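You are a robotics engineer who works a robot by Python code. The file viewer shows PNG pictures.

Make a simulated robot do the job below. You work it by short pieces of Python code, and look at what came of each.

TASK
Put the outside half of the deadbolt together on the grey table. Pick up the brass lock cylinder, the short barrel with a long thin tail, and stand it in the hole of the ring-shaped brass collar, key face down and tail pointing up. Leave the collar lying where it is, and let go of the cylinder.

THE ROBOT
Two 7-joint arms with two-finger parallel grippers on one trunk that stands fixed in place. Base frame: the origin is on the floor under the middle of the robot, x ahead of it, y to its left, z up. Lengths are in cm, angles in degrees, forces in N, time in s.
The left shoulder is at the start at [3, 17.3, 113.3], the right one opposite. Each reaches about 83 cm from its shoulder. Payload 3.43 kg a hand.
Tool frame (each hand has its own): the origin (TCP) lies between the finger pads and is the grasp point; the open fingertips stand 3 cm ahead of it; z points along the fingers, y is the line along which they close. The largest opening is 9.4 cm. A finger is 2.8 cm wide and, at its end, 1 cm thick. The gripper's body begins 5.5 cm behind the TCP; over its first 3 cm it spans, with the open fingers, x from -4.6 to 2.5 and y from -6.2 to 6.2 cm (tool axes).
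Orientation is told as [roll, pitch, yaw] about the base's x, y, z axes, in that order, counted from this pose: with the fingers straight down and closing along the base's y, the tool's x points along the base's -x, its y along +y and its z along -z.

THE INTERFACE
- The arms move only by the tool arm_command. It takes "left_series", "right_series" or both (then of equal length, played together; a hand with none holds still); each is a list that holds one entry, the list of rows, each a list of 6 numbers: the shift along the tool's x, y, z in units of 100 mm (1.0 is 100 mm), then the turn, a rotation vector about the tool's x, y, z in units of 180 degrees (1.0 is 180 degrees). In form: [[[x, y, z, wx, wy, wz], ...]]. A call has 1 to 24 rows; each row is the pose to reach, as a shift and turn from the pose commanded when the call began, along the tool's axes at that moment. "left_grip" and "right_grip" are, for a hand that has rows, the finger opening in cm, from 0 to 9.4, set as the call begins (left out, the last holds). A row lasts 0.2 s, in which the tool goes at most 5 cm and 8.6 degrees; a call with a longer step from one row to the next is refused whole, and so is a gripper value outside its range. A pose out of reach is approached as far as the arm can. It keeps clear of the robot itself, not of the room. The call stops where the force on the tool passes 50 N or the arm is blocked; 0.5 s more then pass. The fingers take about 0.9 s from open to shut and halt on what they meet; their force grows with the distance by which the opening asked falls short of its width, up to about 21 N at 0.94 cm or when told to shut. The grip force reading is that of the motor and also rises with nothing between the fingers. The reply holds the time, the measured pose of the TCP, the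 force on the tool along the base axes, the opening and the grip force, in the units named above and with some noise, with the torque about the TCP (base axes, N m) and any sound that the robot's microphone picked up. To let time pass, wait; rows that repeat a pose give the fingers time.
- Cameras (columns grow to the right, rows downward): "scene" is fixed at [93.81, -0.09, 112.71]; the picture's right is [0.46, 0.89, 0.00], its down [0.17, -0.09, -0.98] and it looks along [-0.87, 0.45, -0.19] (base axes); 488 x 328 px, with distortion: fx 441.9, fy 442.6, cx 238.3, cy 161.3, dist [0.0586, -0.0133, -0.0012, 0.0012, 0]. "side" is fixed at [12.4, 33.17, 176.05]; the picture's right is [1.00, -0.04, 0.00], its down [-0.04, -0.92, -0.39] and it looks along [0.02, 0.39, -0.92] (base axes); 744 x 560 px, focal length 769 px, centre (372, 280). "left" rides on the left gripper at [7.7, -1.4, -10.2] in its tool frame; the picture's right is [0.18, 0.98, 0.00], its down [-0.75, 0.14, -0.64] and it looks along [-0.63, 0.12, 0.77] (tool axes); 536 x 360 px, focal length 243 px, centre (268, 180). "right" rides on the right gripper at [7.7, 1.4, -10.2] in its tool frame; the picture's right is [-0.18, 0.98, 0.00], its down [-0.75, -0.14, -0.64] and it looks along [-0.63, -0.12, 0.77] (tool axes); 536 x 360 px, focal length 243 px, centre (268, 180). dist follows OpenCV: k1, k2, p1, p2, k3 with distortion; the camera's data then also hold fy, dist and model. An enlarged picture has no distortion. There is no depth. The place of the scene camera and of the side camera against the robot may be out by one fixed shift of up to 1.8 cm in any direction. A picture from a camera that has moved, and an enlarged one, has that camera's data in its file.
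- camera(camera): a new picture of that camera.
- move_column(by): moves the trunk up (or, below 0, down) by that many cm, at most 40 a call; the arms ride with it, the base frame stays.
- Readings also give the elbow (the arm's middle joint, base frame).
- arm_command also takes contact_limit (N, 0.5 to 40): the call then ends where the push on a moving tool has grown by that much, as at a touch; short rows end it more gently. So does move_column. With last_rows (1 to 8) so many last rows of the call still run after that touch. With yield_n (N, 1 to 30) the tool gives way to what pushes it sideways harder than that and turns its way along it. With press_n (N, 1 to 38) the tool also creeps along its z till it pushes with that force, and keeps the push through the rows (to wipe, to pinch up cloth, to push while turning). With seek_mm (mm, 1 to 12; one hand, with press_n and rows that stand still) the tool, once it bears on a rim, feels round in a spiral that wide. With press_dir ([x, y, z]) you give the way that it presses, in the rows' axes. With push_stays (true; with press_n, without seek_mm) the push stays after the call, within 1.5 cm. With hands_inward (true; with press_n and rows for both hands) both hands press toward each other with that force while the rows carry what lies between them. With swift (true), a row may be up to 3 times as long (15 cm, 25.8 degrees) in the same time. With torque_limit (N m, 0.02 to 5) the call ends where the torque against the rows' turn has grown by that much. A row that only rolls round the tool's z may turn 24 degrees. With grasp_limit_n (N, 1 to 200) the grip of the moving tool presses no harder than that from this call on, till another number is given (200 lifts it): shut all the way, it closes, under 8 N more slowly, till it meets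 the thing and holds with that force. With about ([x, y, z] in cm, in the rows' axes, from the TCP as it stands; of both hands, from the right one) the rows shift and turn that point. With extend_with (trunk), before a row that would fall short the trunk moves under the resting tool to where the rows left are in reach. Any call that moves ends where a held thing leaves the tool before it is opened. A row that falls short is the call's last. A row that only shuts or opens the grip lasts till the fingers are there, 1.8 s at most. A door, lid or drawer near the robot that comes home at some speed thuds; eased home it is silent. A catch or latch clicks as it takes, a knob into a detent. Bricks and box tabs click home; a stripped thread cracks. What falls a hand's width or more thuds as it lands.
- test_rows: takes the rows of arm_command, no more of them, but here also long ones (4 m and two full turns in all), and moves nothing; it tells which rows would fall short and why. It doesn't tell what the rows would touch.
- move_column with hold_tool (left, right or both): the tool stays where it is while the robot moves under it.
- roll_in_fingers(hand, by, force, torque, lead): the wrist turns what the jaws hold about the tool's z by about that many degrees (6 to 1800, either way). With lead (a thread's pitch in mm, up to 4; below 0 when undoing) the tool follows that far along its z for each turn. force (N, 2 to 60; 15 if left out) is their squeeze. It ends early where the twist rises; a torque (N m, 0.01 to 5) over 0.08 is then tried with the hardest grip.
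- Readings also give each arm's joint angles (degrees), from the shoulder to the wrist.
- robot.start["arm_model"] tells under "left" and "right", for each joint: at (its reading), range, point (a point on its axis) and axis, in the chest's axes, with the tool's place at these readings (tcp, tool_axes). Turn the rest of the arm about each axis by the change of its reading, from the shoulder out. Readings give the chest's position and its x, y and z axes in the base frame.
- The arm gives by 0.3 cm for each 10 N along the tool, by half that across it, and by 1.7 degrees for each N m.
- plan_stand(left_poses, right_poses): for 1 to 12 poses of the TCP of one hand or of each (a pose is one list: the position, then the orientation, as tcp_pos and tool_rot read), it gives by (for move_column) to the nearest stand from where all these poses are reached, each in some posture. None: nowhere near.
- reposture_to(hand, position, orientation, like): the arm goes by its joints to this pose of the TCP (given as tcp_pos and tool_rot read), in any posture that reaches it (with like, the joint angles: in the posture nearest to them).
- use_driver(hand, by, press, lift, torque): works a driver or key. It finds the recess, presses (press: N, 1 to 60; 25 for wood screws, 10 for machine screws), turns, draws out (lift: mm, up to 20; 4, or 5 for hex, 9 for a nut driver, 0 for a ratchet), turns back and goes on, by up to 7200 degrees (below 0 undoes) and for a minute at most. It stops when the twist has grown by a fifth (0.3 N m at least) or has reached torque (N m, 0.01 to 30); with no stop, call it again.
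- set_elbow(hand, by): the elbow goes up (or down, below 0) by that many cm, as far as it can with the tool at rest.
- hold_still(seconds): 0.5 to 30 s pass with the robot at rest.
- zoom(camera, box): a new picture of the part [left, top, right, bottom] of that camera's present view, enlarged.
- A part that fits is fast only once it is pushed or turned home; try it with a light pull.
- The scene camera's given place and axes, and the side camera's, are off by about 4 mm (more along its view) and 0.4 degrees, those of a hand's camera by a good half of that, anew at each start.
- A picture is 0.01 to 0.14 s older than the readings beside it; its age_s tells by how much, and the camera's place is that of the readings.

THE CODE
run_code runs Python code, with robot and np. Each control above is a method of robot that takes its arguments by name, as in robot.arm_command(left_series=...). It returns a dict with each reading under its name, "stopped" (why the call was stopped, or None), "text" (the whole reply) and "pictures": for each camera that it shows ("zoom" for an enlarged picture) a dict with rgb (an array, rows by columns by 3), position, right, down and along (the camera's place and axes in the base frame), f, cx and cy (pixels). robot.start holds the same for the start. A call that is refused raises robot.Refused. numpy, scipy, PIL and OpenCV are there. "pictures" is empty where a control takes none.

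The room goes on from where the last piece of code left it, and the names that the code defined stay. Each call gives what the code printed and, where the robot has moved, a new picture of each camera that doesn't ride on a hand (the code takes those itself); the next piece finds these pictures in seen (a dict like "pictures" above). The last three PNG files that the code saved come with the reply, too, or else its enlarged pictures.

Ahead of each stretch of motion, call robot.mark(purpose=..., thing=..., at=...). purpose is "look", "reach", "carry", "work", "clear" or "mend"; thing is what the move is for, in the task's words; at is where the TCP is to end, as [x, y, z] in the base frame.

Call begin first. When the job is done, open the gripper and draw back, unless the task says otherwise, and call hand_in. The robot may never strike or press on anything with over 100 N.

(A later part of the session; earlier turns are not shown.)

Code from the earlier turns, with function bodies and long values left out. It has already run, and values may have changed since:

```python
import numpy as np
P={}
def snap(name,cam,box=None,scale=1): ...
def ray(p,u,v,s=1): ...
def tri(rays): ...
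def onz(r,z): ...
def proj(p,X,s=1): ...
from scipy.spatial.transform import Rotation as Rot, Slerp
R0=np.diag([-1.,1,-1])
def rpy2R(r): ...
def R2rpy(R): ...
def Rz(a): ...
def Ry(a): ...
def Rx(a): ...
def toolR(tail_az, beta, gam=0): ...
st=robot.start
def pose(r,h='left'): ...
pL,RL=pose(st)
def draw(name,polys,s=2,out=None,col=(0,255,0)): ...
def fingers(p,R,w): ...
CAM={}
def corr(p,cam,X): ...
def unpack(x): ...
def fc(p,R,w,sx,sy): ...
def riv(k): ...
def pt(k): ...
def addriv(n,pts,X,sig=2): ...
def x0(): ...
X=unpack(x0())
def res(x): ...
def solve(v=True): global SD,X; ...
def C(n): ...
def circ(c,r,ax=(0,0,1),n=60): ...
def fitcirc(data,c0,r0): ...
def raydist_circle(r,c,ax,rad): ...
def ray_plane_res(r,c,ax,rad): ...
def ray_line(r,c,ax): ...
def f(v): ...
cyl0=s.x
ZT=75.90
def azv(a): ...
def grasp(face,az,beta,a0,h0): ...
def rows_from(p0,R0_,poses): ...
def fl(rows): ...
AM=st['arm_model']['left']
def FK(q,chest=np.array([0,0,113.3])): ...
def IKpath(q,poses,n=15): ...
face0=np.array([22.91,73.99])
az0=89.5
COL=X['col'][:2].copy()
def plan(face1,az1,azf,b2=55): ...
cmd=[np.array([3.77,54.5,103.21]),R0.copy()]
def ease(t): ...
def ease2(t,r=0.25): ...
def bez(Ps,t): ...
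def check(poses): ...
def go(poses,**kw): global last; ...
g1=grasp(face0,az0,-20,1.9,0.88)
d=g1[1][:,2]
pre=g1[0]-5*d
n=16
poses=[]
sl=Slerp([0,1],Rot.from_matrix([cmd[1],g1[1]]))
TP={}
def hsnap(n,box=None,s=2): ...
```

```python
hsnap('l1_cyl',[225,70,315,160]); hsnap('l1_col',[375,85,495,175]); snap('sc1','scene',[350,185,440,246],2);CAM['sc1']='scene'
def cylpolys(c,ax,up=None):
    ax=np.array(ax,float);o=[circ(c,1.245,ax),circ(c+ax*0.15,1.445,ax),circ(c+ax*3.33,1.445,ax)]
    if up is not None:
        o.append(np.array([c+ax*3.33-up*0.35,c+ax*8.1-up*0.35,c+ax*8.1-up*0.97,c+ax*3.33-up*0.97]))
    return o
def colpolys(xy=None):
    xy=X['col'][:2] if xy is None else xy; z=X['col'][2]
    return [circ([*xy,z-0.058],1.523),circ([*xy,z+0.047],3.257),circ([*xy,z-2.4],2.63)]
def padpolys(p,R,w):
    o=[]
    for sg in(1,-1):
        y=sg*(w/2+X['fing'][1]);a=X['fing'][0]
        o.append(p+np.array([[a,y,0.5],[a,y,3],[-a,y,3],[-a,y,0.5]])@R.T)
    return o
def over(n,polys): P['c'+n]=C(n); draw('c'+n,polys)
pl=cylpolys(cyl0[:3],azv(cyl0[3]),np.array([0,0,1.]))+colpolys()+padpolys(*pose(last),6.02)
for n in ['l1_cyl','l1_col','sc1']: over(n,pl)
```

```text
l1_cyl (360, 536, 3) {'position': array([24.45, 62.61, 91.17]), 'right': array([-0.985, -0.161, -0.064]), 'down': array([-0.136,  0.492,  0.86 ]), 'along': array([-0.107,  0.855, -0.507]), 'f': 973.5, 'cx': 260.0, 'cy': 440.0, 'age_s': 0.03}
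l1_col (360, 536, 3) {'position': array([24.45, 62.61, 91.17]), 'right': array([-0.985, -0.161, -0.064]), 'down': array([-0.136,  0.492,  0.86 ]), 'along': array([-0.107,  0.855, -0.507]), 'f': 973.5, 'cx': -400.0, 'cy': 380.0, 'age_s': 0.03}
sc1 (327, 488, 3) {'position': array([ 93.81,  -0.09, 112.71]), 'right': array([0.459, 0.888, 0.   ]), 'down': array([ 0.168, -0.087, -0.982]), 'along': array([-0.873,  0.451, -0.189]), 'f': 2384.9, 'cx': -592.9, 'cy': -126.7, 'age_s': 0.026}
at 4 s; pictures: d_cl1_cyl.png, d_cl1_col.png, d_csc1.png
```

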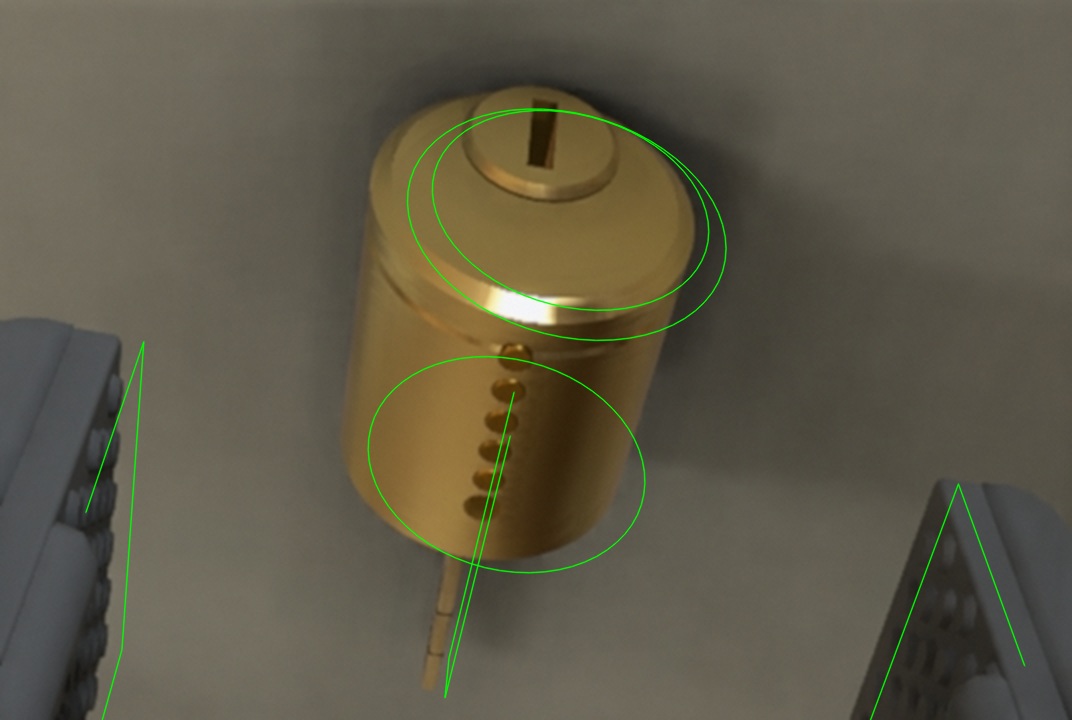

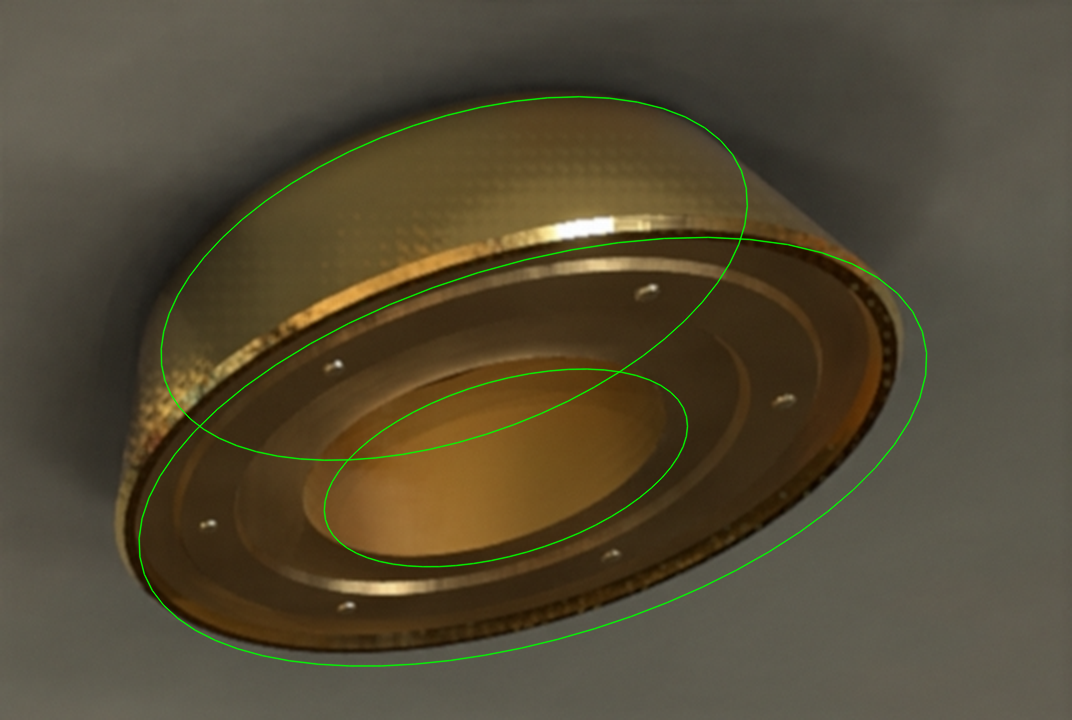

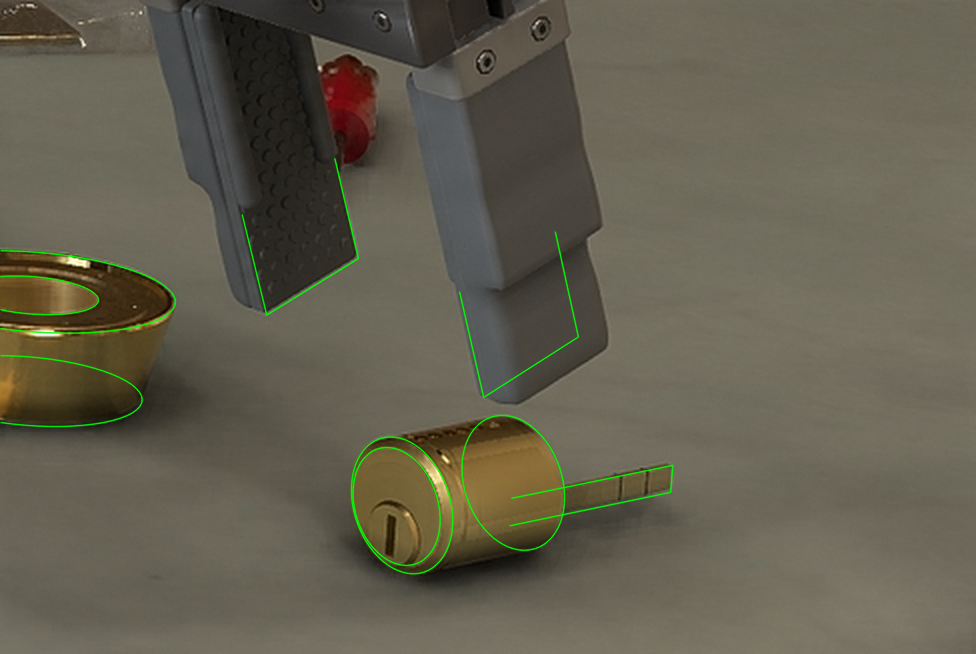

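```python
g1=grasp(face0,az0,-20,1.9,1.02)
p0=cmd[0].copy()
poses=[(p0+(g1[0]-p0)*float(ease(i/5)),g1[1]) for i in range(1,6)]
r=go(poses)
r=go([g1],left_grip=0)
print(r['text'])
pg1=pose(r)
hsnap('l2'); snap('sc2','scene',[360,200,435,250],2);CAM['sc2']='scene'
over('sc2',cylpolys(cyl0[:3],azv(cyl0[3]),np.array([0,0,1.]))+padpolys(*pose(last),last['left_gripper_width']))
```

```text
rows (5, np.float64(1.5), np.float64(0.0))
stopped: None
t 5.0 pos [22.96 74.91 79.81] err [0.042 0.046 0.071] rot err [-0.001 -0.094 -0.434]
F [-0.5, 0.8, -0.2] T [-0.04, 0.02, 0.0] w 6.02 ff 0.2 q [57.8, 56.9, -22.5, 64.7, 7.0, 23.2, 19.4] chest [0.08, 0.07, 113.29]
rows (1, 0, 0)
stopped: None
t 6.0 pos [22.97 74.91 79.83] err [0.052 0.046 0.091] rot err [-0.1    0.001  0.1  ]
F [-0.2, 0.6, -0.6] T [-0.04, 0.02, 0.01] w 2.87 ff 20.8 q [57.7, 57.0, -22.8, 64.6, 7.1, 23.3, 19.9] chest [0.08, 0.07, 113.29]
time: 6.0
left_tcp_pos: [22.97, 74.91, 79.83]
left_tool_rot: [0.0, -19.9, 89.6]
left_wrist_force: [-0.2, 0.6, -0.6]
left_mean force: [-0.05, 0.24, 0.27]
left_torque: [-0.04, 0.02, 0.01]
left_gripper_width: 2.87
left_finger_force: 20.8
left_joint angles: [57.7, 57.0, -22.8, 64.6, 7.1, 23.3, 19.9]
left_elbow: [17.44, 45.99, 118.53]
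right_tcp_pos: [42.52, 5.57, 98.8]
right_tool_rot: [0.0, 0.0, -0.1]
right_wrist_force: [1.0, -0.6, 0.2]
right_mean force: [-0.03, -0.17, 0.03]
right_torque: [-0.03, -0.02, -0.01]
right_gripper_width: 9.42
right_finger_force: 0.1
right_joint angles: [-42.6, 47.4, -16.3, 97.8, -7.3, 46.6, 35.8]
right_elbow: [22.98, -8.37, 136.86]
left joints allow a turn about the tool's z of: [230.0, -180.0]
trunk travel left (down, up): [-25.0, 16.0]
chest position: [0.08, 0.07, 113.29]
chest axes: [[1.0, 0.0, 0.0], [0.0, 1.0, 0.0], [0.0, 0.0, 1.0]]
l2 (360, 536, 3) {'position': array([24.41, 64.12, 86.72]), 'right': array([-0.984, -0.166, -0.063]), 'down': array([-0.138,  0.49 ,  0.861]), 'along': array([-0.112,  0.856, -0.505]), 'f': 243.4, 'cx': 268.0, 'cy': 180.0, 'age_s': 0.042}
sc2 (327, 488, 3) {'position': array([ 93.81,  -0.09, 112.71]), 'right': array([0.459, 0.888, 0.   ]), 'down': array([ 0.168, -0.087, -0.982]), 'along': array([-0.873,  0.451, -0.189]), 'f': 2907.5, 'cx': -792.8, 'cy': -252.0, 'age_s': 0.037}
at 6 s; pictures: scene, side, l2.png, sc2.png, d_csc2.png
```

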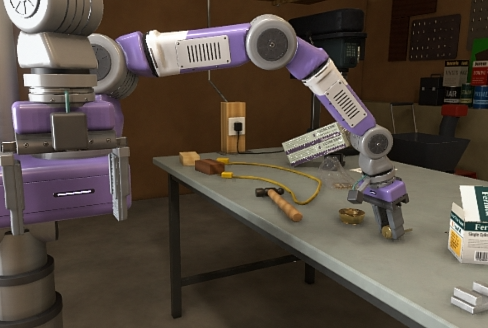

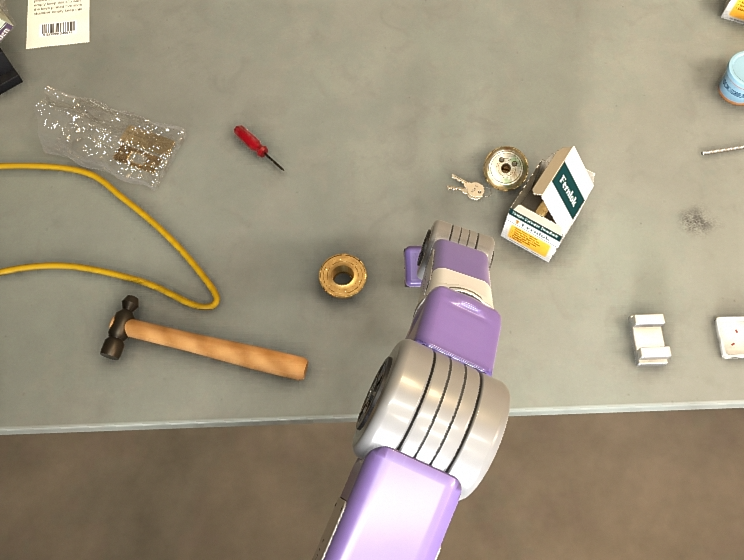

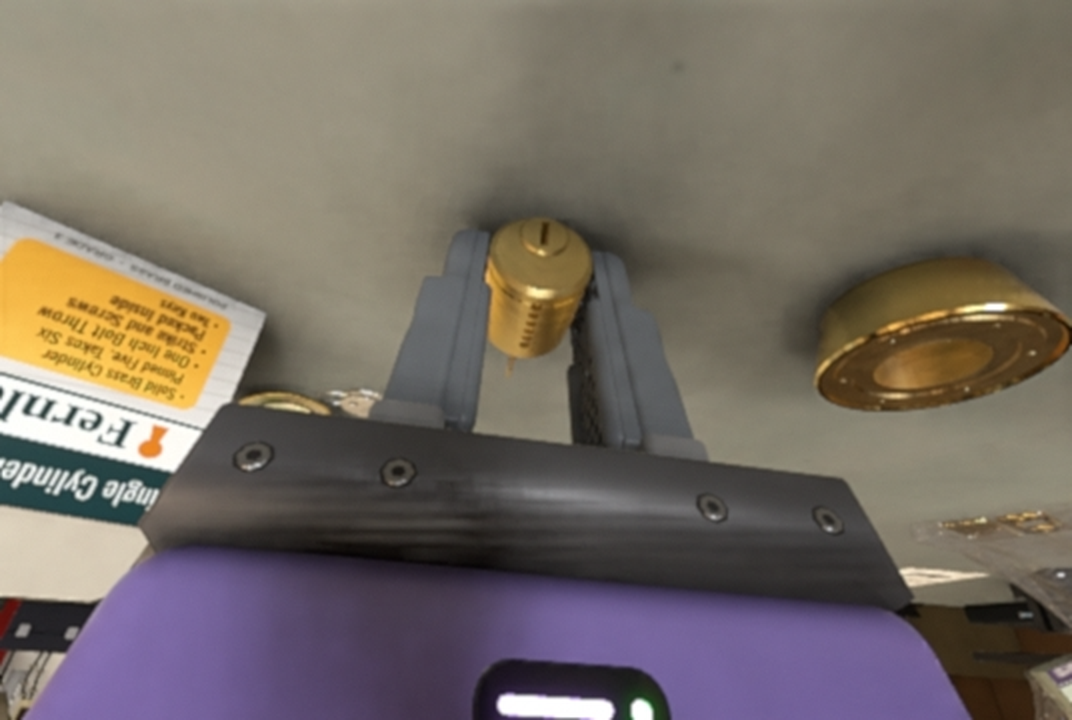

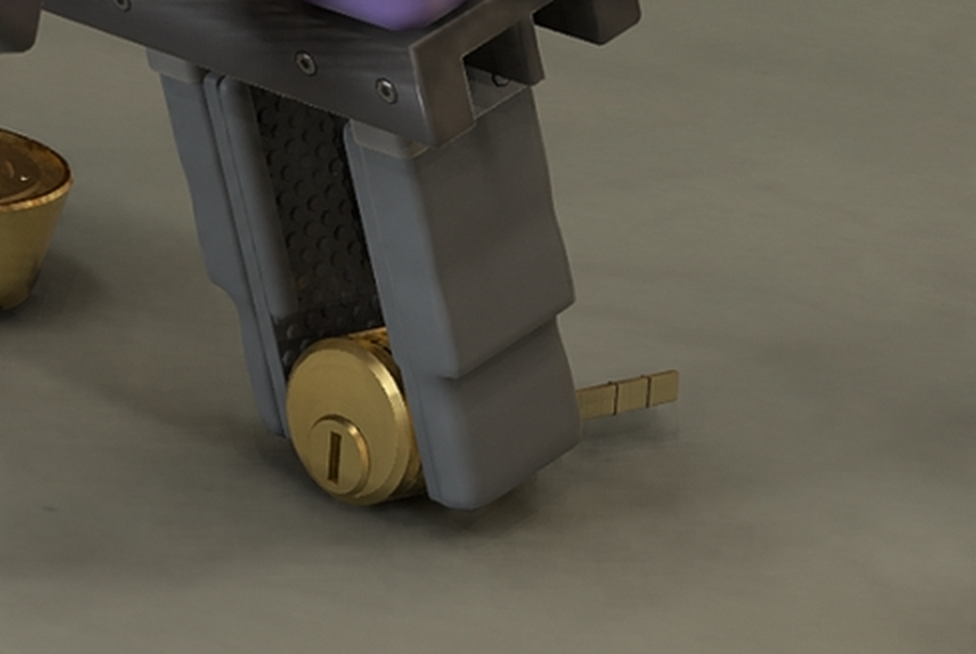

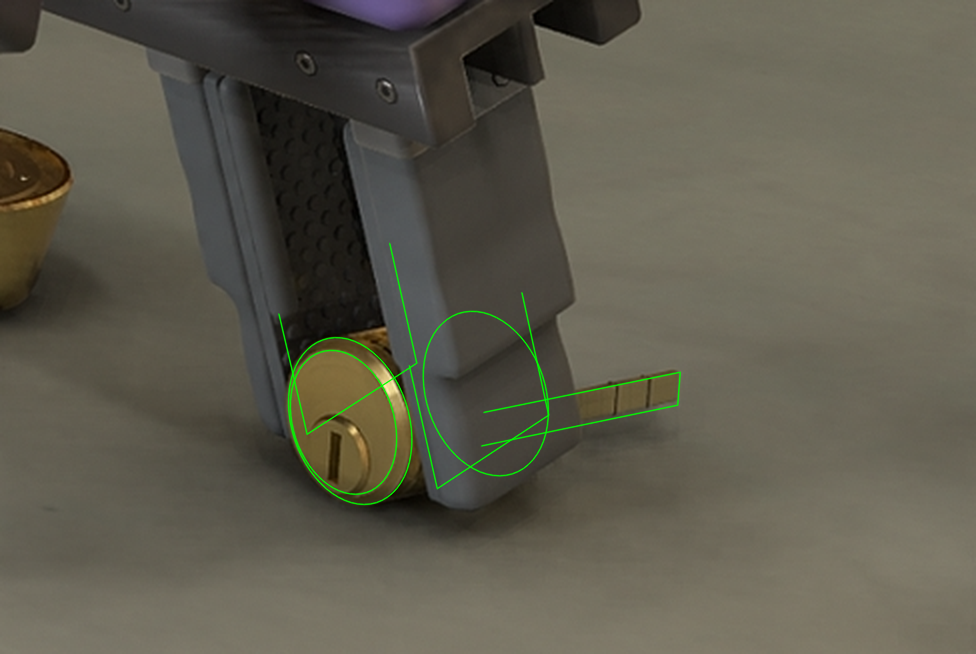

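```python
face1=np.array([16.3,65.3]);az1=-20
s1=grasp(face1,az1,-20,1.9,1.02)
up=np.array([0,0,1.])
tip0=cmd[0]+3*cmd[1][:,2]; tip1=s1[0]+3*s1[1][:,2]+0.35*up
n=19;poses=[]
for i in range(1,n+1):
    u=i/n; t=float(ease2(u,0.2)); tr=float(ease2(np.clip((u-0.04)/0.92,0,1),0.2))
    R=toolR(az0+(az1-az0)*tr,-20)
    tip=bez([tip0,tip0+4*up,tip1+4*up,tip1],t)
    poses.append((tip-3*R[:,2],R))
print(check(poses),robot.test_rows(left_series=fl(rows_from(*cmd,poses)))['text'])
robot.mark(purpose='carry',thing='brass lock cylinder, laid nearer for a grip that can stand it up',at=[float(v) for v in s1[0]])
r=go(poses)
p0=cmd[0].copy()
r=go([(p0-up*z,s1[1]) for z in (0.15,0.28,0.38,0.45)],contact_limit=3)
print(r['text'])
snap('sc3','scene',[315,200,405,261],2);CAM['sc3']='scene'
over('sc3',cylpolys(np.array([*face1,77.35]),azv(az1),up)+padpolys(*cmd,last['left_gripper_width']))
```

```text
(19, np.float64(1.14), np.float64(7.83)) every row is in reach
rows (19, np.float64(1.14), np.float64(7.83))
stopped: None
t 10.1 pos [16.99 65.07 80.41] err [-0.131  0.069  0.321] rot err [-0.  0. -0.]
F [-1.6, 0.4, 4.4] T [-0.05, 0.01, 0.06] w 2.86 ff 20.7 q [104.5, 54.2, 39.4, 78.3, -21.6, 40.6, -91.8] chest [0.05, 0.02, 113.3]
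rows (4, np.float64(0.15), 0)
stopped: stopped in row 4 (left hand): the force on the tool changed by as much as was asked; the commanded pose now lies on the row's line, as far along as the tool got
t 11.6 pos [17.11 64.97 80.01] err [-0.011 -0.031  0.371] rot err [-0.088  0.032  0.066]
F [0.6, 0.8, 0.0] T [0.0, -0.03, -0.01] w 2.87 ff 20.9 q [104.4, 54.6, 39.1, 78.4, -21.7, 40.1, -91.7] chest [0.08, 0.06, 113.29]
time: 11.6
left_tcp_pos: [17.11, 64.97, 80.01]
left_tool_rot: [-0.1, -20.0, -19.9]
left_wrist_force: [0.6, 0.8, 0.0]
left_torque: [0.0, -0.03, -0.01]
left_gripper_width: 2.87
left_finger_force: 20.9
left_joint angles: [104.4, 54.6, 39.1, 78.4, -21.7, 40.1, -91.7]
left_elbow: [-1.87, 49.06, 119.28]
right_tcp_pos: [42.52, 5.56, 98.8]
right_tool_rot: [0.0, 0.0, -0.1]
right_wrist_force: [0.1, 0.4, 0.4]
right_torque: [0.02, 0.03, 0.01]
right_gripper_width: 9.42
right_finger_force: 0.0
right_joint angles: [-42.6, 47.4, -16.3, 97.8, -7.3, 46.6, 35.8]
right_elbow: [22.98, -8.37, 136.86]
left joints allow a turn about the tool's z of: [100.0, -310.0]
trunk travel left (down, up): [-25.0, 16.0]
chest position: [0.08, 0.06, 113.29]
chest axes: [[1.0, 0.0, 0.0], [0.0, 1.0, 0.0001], [0.0, -0.0001, 1.0]]
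stopped in row 4 (left hand): the force on the tool changed by as much as was asked; the commanded pose now lies on the row's line, as far along as the tool got
sc3 (327, 488, 3) {'position': array([ 93.81,  -0.09, 112.71]), 'right': array([0.459, 0.888, 0.   ]), 'down': array([ 0.168, -0.087, -0.982]), 'along': array([-0.873,  0.451, -0.189]), 'f': 2381.7, 'cx': -406.9, 'cy': -206.9, 'age_s': 0.018}
at 12 s; pictures: scene, side, sc3.png, d_csc3.png
```

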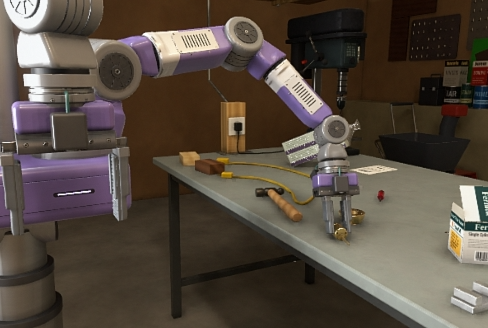

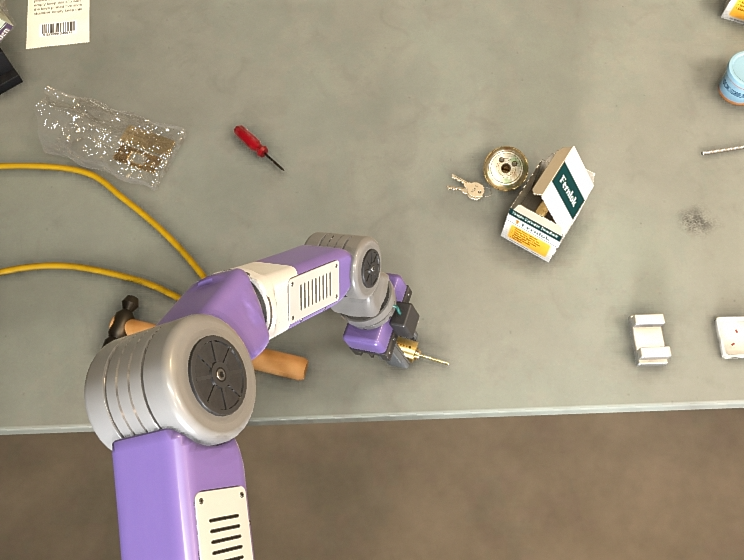

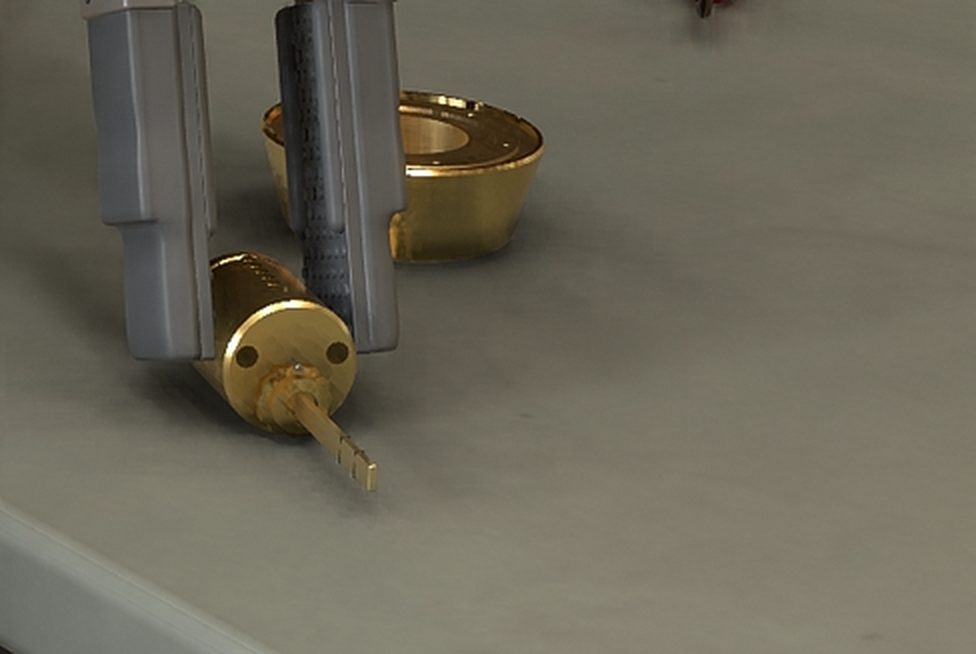

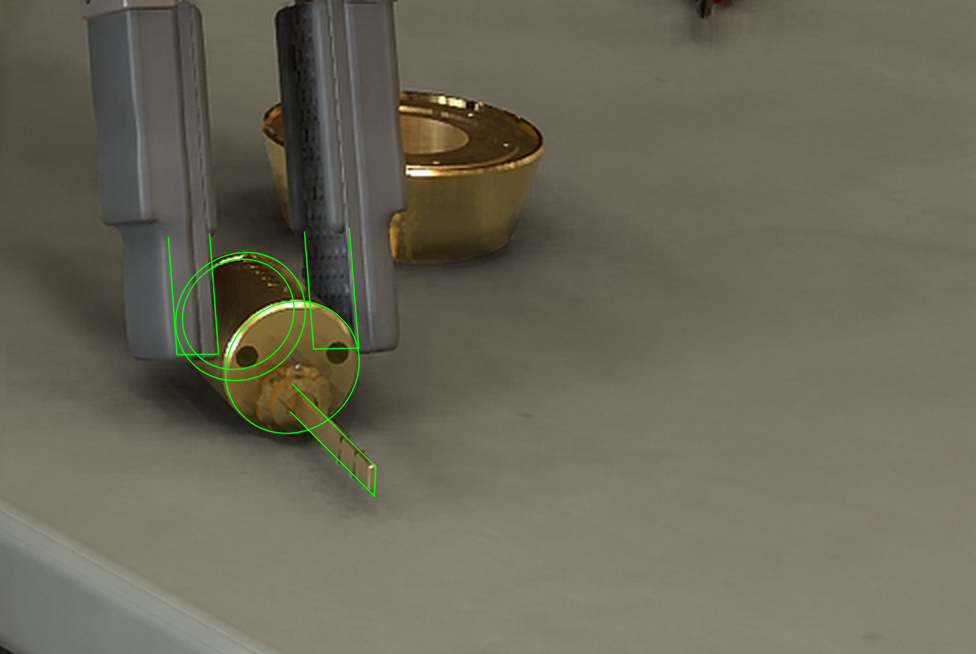

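```python
snap('si3','side',[375,320,465,388],2);CAM['si3']='side'
snap('sc3b','scene',[322,218,367,248],2);CAM['sc3b']='scene'
pl=cylpolys(np.array([*face1,77.35]),azv(az1),up)
over('si3',pl);over('sc3b',pl)
hsnap('l3')
```

```text
si3 (560, 744, 3) {'position': array([ 12.4 ,  33.17, 176.05]), 'right': array([ 0.999, -0.039,  0.   ]), 'down': array([-0.036, -0.92 , -0.39 ]), 'along': array([ 0.015,  0.39 , -0.921]), 'f': 6335.4, 'cx': -23.3, 'cy': -329.4, 'age_s': 0.027}
sc3b (327, 488, 3) {'position': array([ 93.81,  -0.09, 112.71]), 'right': array([0.459, 0.888, 0.   ]), 'down': array([ 0.168, -0.087, -0.982]), 'along': array([-0.873,  0.451, -0.189]), 'f': 4835.2, 'cx': -911.2, 'cy': -616.4, 'age_s': 0.018}
l3 (360, 536, 3) {'position': array([ 6.61, 67.34, 86.91]), 'right': array([ 0.171,  0.983, -0.063]), 'down': array([ 0.507, -0.033,  0.861]), 'along': array([ 0.845, -0.179, -0.504]), 'f': 243.4, 'cx': 268.0, 'cy': 180.0, 'age_s': 0.023}
at 12 s; pictures: d_csi3.png, d_csc3b.png, l3.png
```

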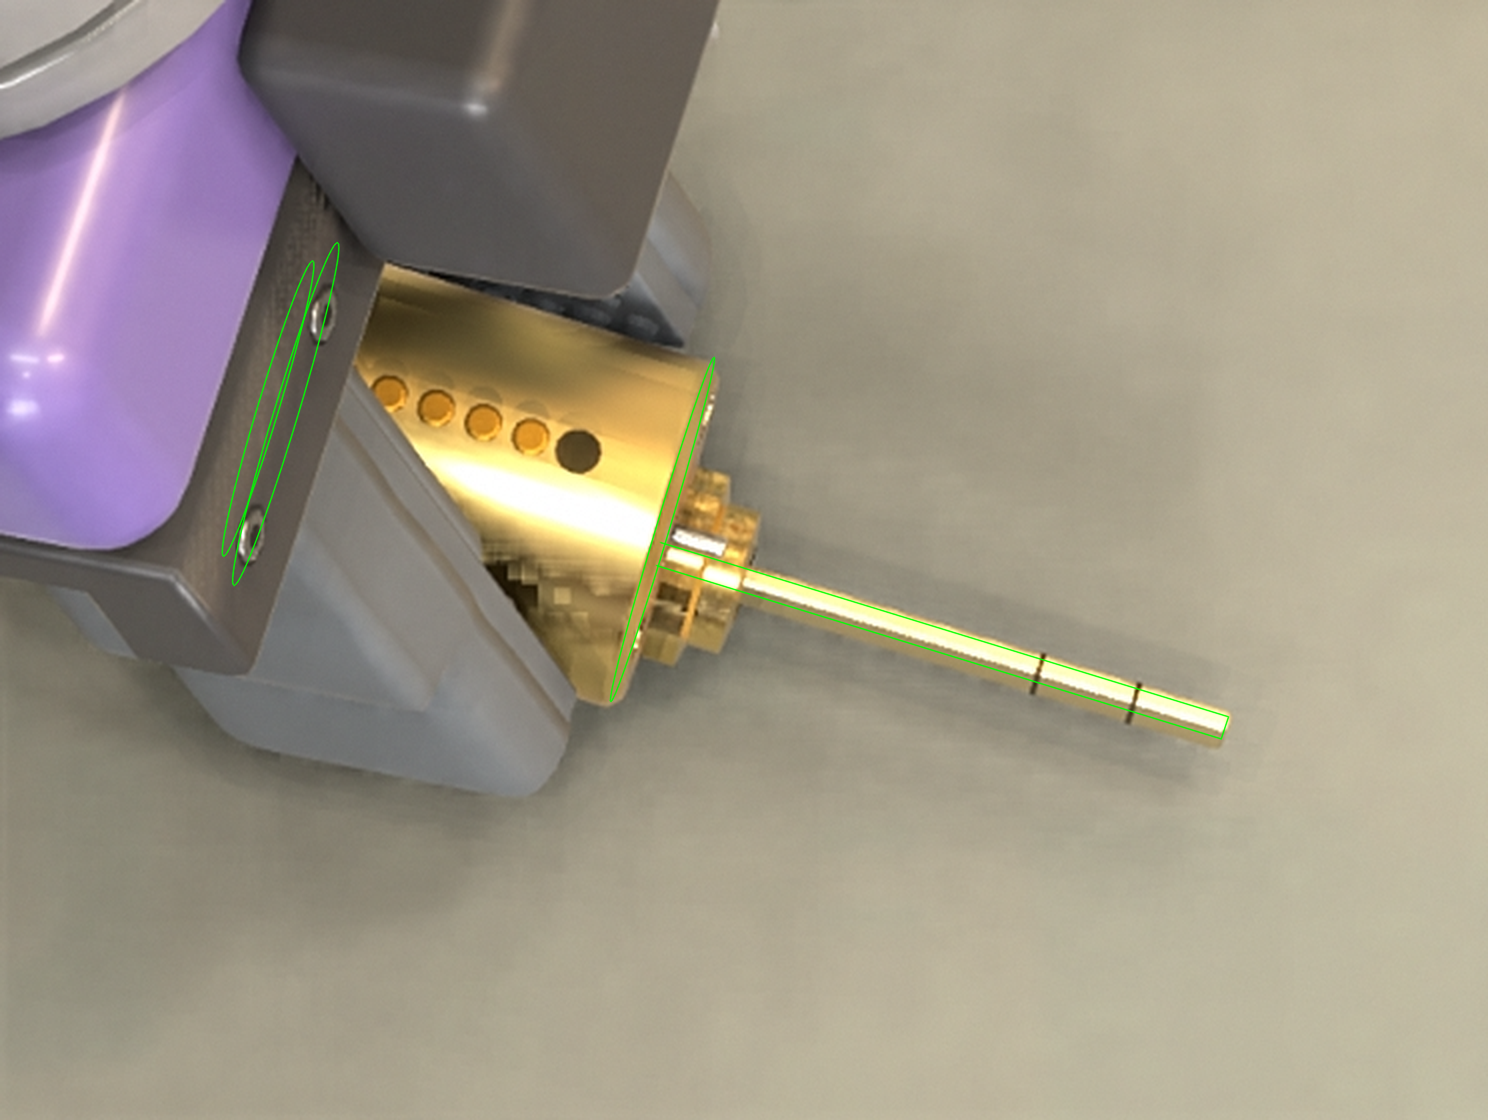

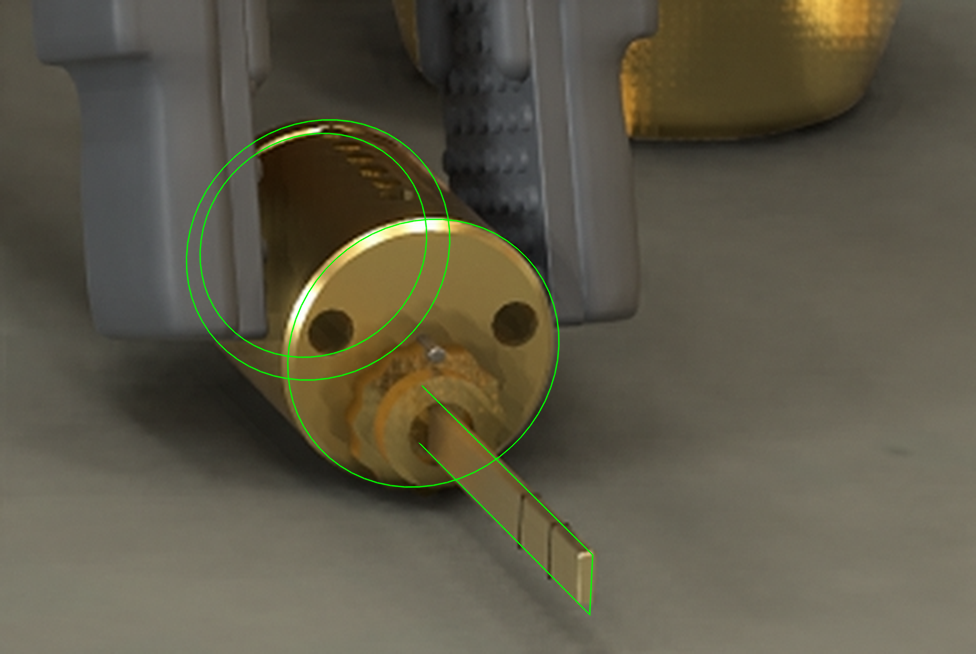

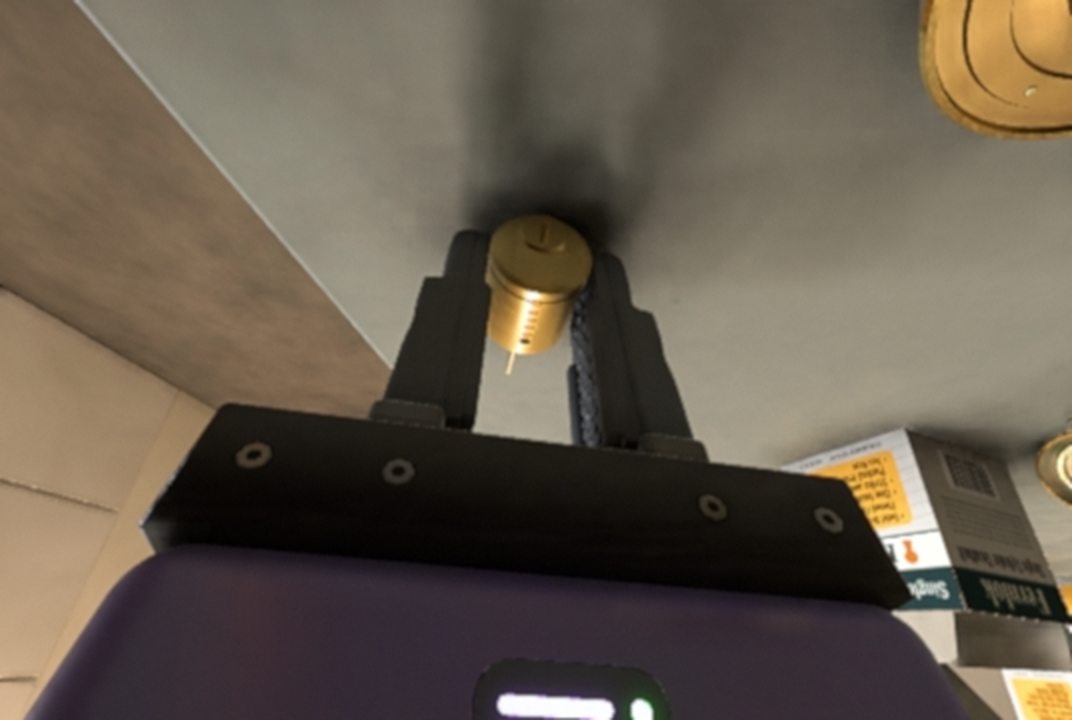

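```python
face1m=face1+np.array([0.0,-0.03])
B2=55
g2=grasp(face1m,az1,B2,2.3,1.55)
robot.mark(purpose='reach',thing='brass lock cylinder, rear of the barrel',at=[float(v) for v in g2[0]])
r=go([(cmd[0].copy(),cmd[1].copy())],left_grip=4.6)
tipA=cmd[0]+3*cmd[1][:,2]; tipB=g2[0]+3*g2[1][:,2]
sl=Slerp([0,1],Rot.from_matrix([cmd[1],g2[1]]))
n=15;poses=[]
for i in range(1,n+1):
    u=i/n;t=float(ease2(min(u/0.94,1),0.25));R=sl(t).as_matrix()
    tip=tipA+(tipB-tipA)*t+up*0.75*np.sin(np.pi*u)**0.8 if i<n else tipB
    poses.append((tip-3*R[:,2],R))
print(check(poses),robot.test_rows(left_series=fl(rows_from(*cmd,poses)))['text'])
r=go(poses)
hsnap('l4',[190,70,350,200]);snap('si4','side',[375,320,465,388],2);CAM['si4']='side'
snap('sc4','scene',[315,205,385,252],2);CAM['sc4']='scene'
pl=cylpolys(np.array([*face1m,77.35]),azv(az1),up)+padpolys(*cmd,4.6)
for n in ['l4','si4','sc4']: over(n,pl)
```

```text
rows (1, 0, 0)
stopped: None
t 12.4 pos [17.1  64.96 80.  ] err [-0.01 -0.01 -0.01] rot err [-0.088  0.032 -0.034]
F [-0.7, 0.5, -0.4] T [0.03, 0.03, -0.01] w 4.58 ff 0.1 q [104.4, 54.6, 39.1, 78.4, -21.7, 40.1, -91.7] chest [0.08, 0.07, 113.29]
(15, np.float64(0.43), np.float64(7.09)) every row is in reach
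rows (15, np.float64(0.43), np.float64(7.09))
stopped: None
t 15.7 pos [20.88 63.69 79.07] err [ 0.109  0.047 -0.101] rot err [ 0.263  0.224 -0.046]
F [0.0, 0.0, -0.4] T [-0.02, 0.0, -0.01] w 4.58 ff 0.1 q [47.6, 69.2, -12.6, 59.8, -55.2, 72.8, -34.7] chest [0.09, 0.07, 113.29]
l4 (360, 536, 3) {'position': array([24.25, 60.93, 91.28]), 'right': array([0.236, 0.959, 0.154]), 'down': array([ 0.948, -0.193, -0.252]), 'along': array([-0.212,  0.206, -0.955]), 'f': 674.0, 'cx': 262.5, 'cy': 304.6, 'age_s': 0.016}
si4 (560, 744, 3) {'position': array([ 12.4 ,  33.17, 176.05]), 'right': array([ 0.999, -0.039,  0.   ]), 'down': array([-0.036, -0.92 , -0.39 ]), 'along': array([ 0.015,  0.39 , -0.921]), 'f': 6335.4, 'cx': -23.3, 'cy': -329.4, 'age_s': 0.02}
sc4 (327, 488, 3) {'position': array([ 93.81,  -0.09, 112.71]), 'right': array([0.459, 0.888, 0.   ]), 'down': array([ 0.168, -0.087, -0.982]), 'along': array([-0.873,  0.451, -0.189]), 'f': 3090.8, 'cx': -532.1, 'cy': -303.5, 'age_s': 0.045}
at 16 s; pictures: scene, side, d_cl4.png, d_csi4.png, d_csc4.png
```

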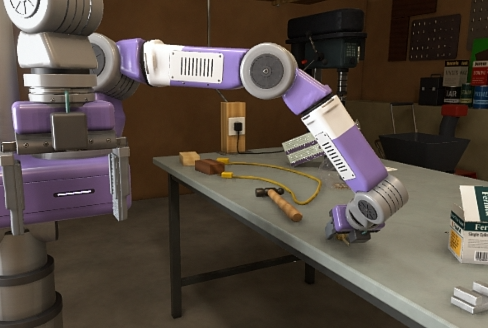

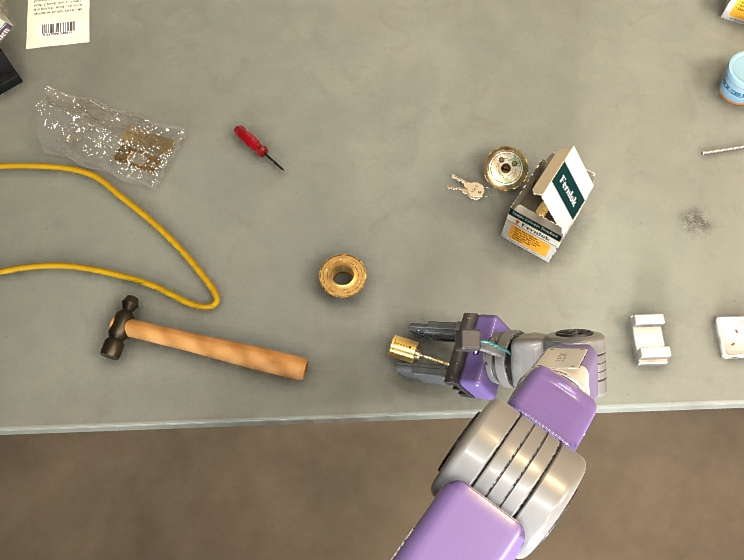

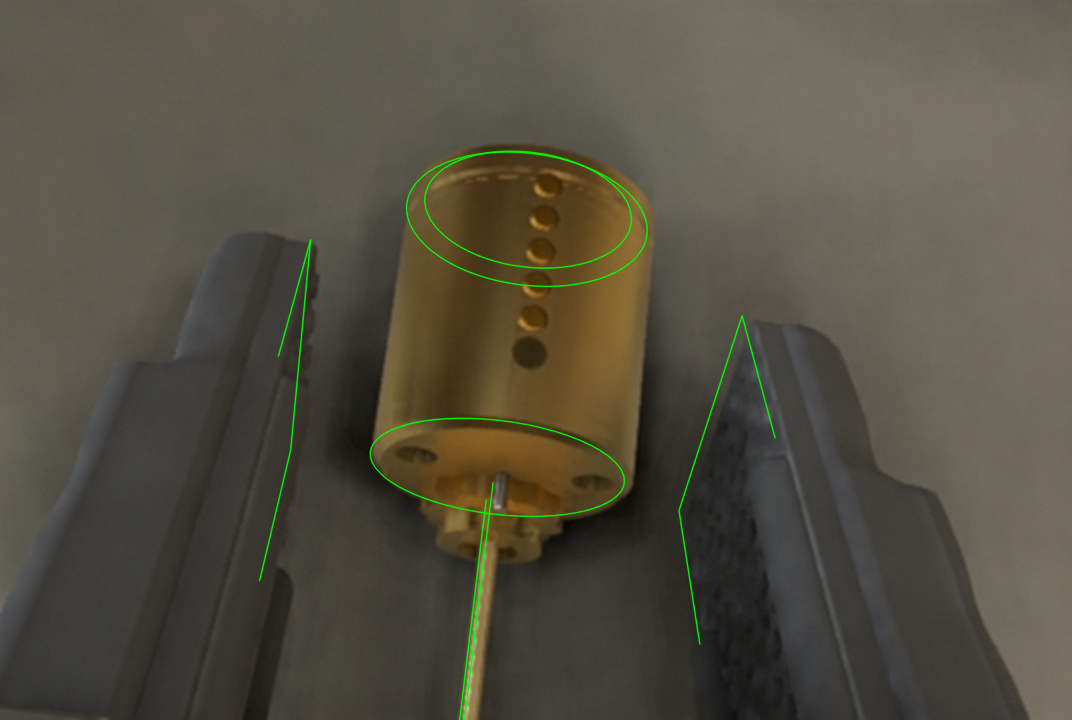

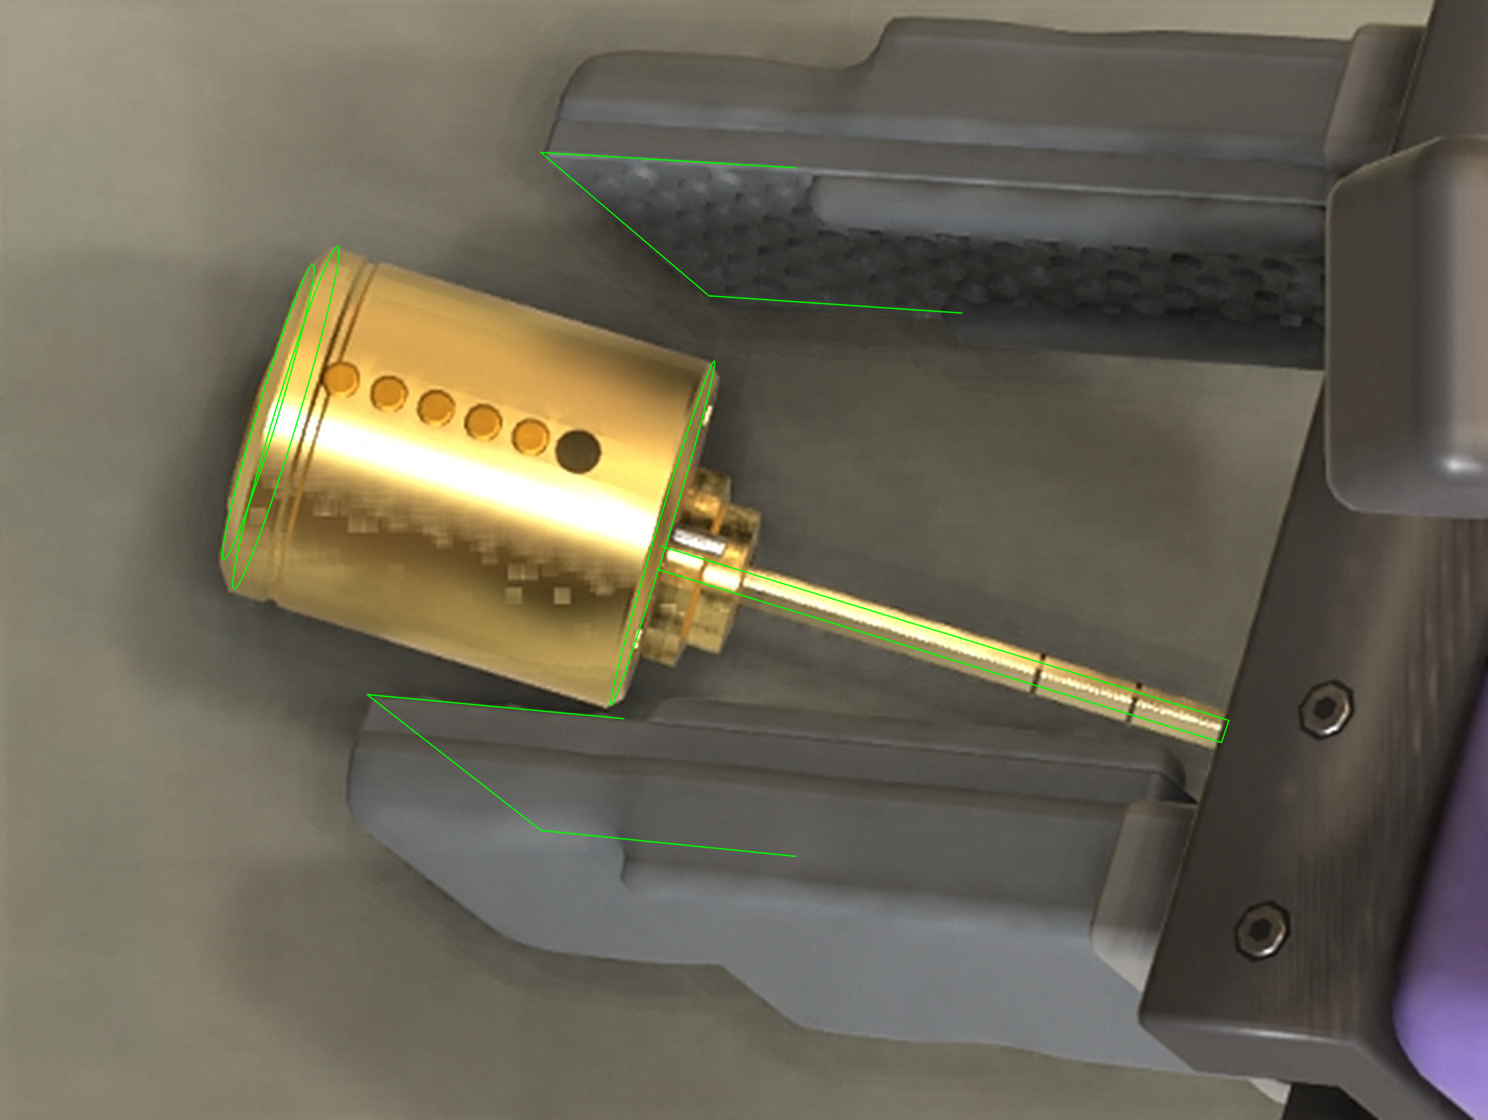

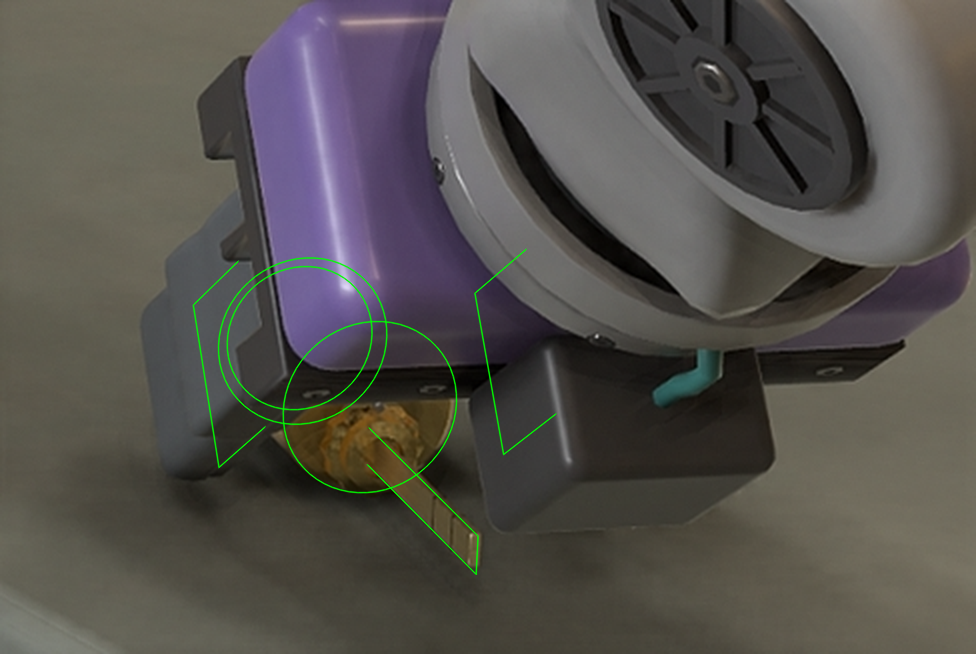

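```python
r=go([(cmd[0].copy(),cmd[1].copy())],left_grip=0)
hsnap('l5',[190,70,350,200]);snap('si5','side',[375,320,465,388],2);CAM['si5']='side'
pl=cylpolys(np.array([*face1m,77.35]),azv(az1),up)+padpolys(*cmd,2.87)
for n in ['l5','si5']: over(n,pl)
```

```text
rows (1, 0, 0)
stopped: None
t 16.9 pos [20.88 63.64 79.1 ] err [ 0.109 -0.003 -0.071] rot err [ 0.128 -0.153 -0.046]
F [0.1, -0.2, 0.1] T [0.03, 0.01, 0.0] w 2.87 ff 21.2 q [47.6, 69.0, -12.6, 60.3, -55.1, 72.5, -34.7] chest [0.08, 0.07, 113.29]
l5 (360, 536, 3) {'position': array([24.04, 60.88, 91.17]), 'right': array([0.236, 0.96 , 0.152]), 'down': array([ 0.949, -0.194, -0.248]), 'along': array([-0.209,  0.203, -0.957]), 'f': 674.0, 'cx': 262.5, 'cy': 304.6, 'age_s': 0.017}
si5 (560, 744, 3) {'position': array([ 12.4 ,  33.17, 176.05]), 'right': array([ 0.999, -0.039,  0.   ]), 'down': array([-0.036, -0.92 , -0.39 ]), 'along': array([ 0.015,  0.39 , -0.921]), 'f': 6335.4, 'cx': -23.3, 'cy': -329.4, 'age_s': 0.021}
at 17 s; pictures: scene, side, si5.png, d_cl5.png, d_csi5.png
```

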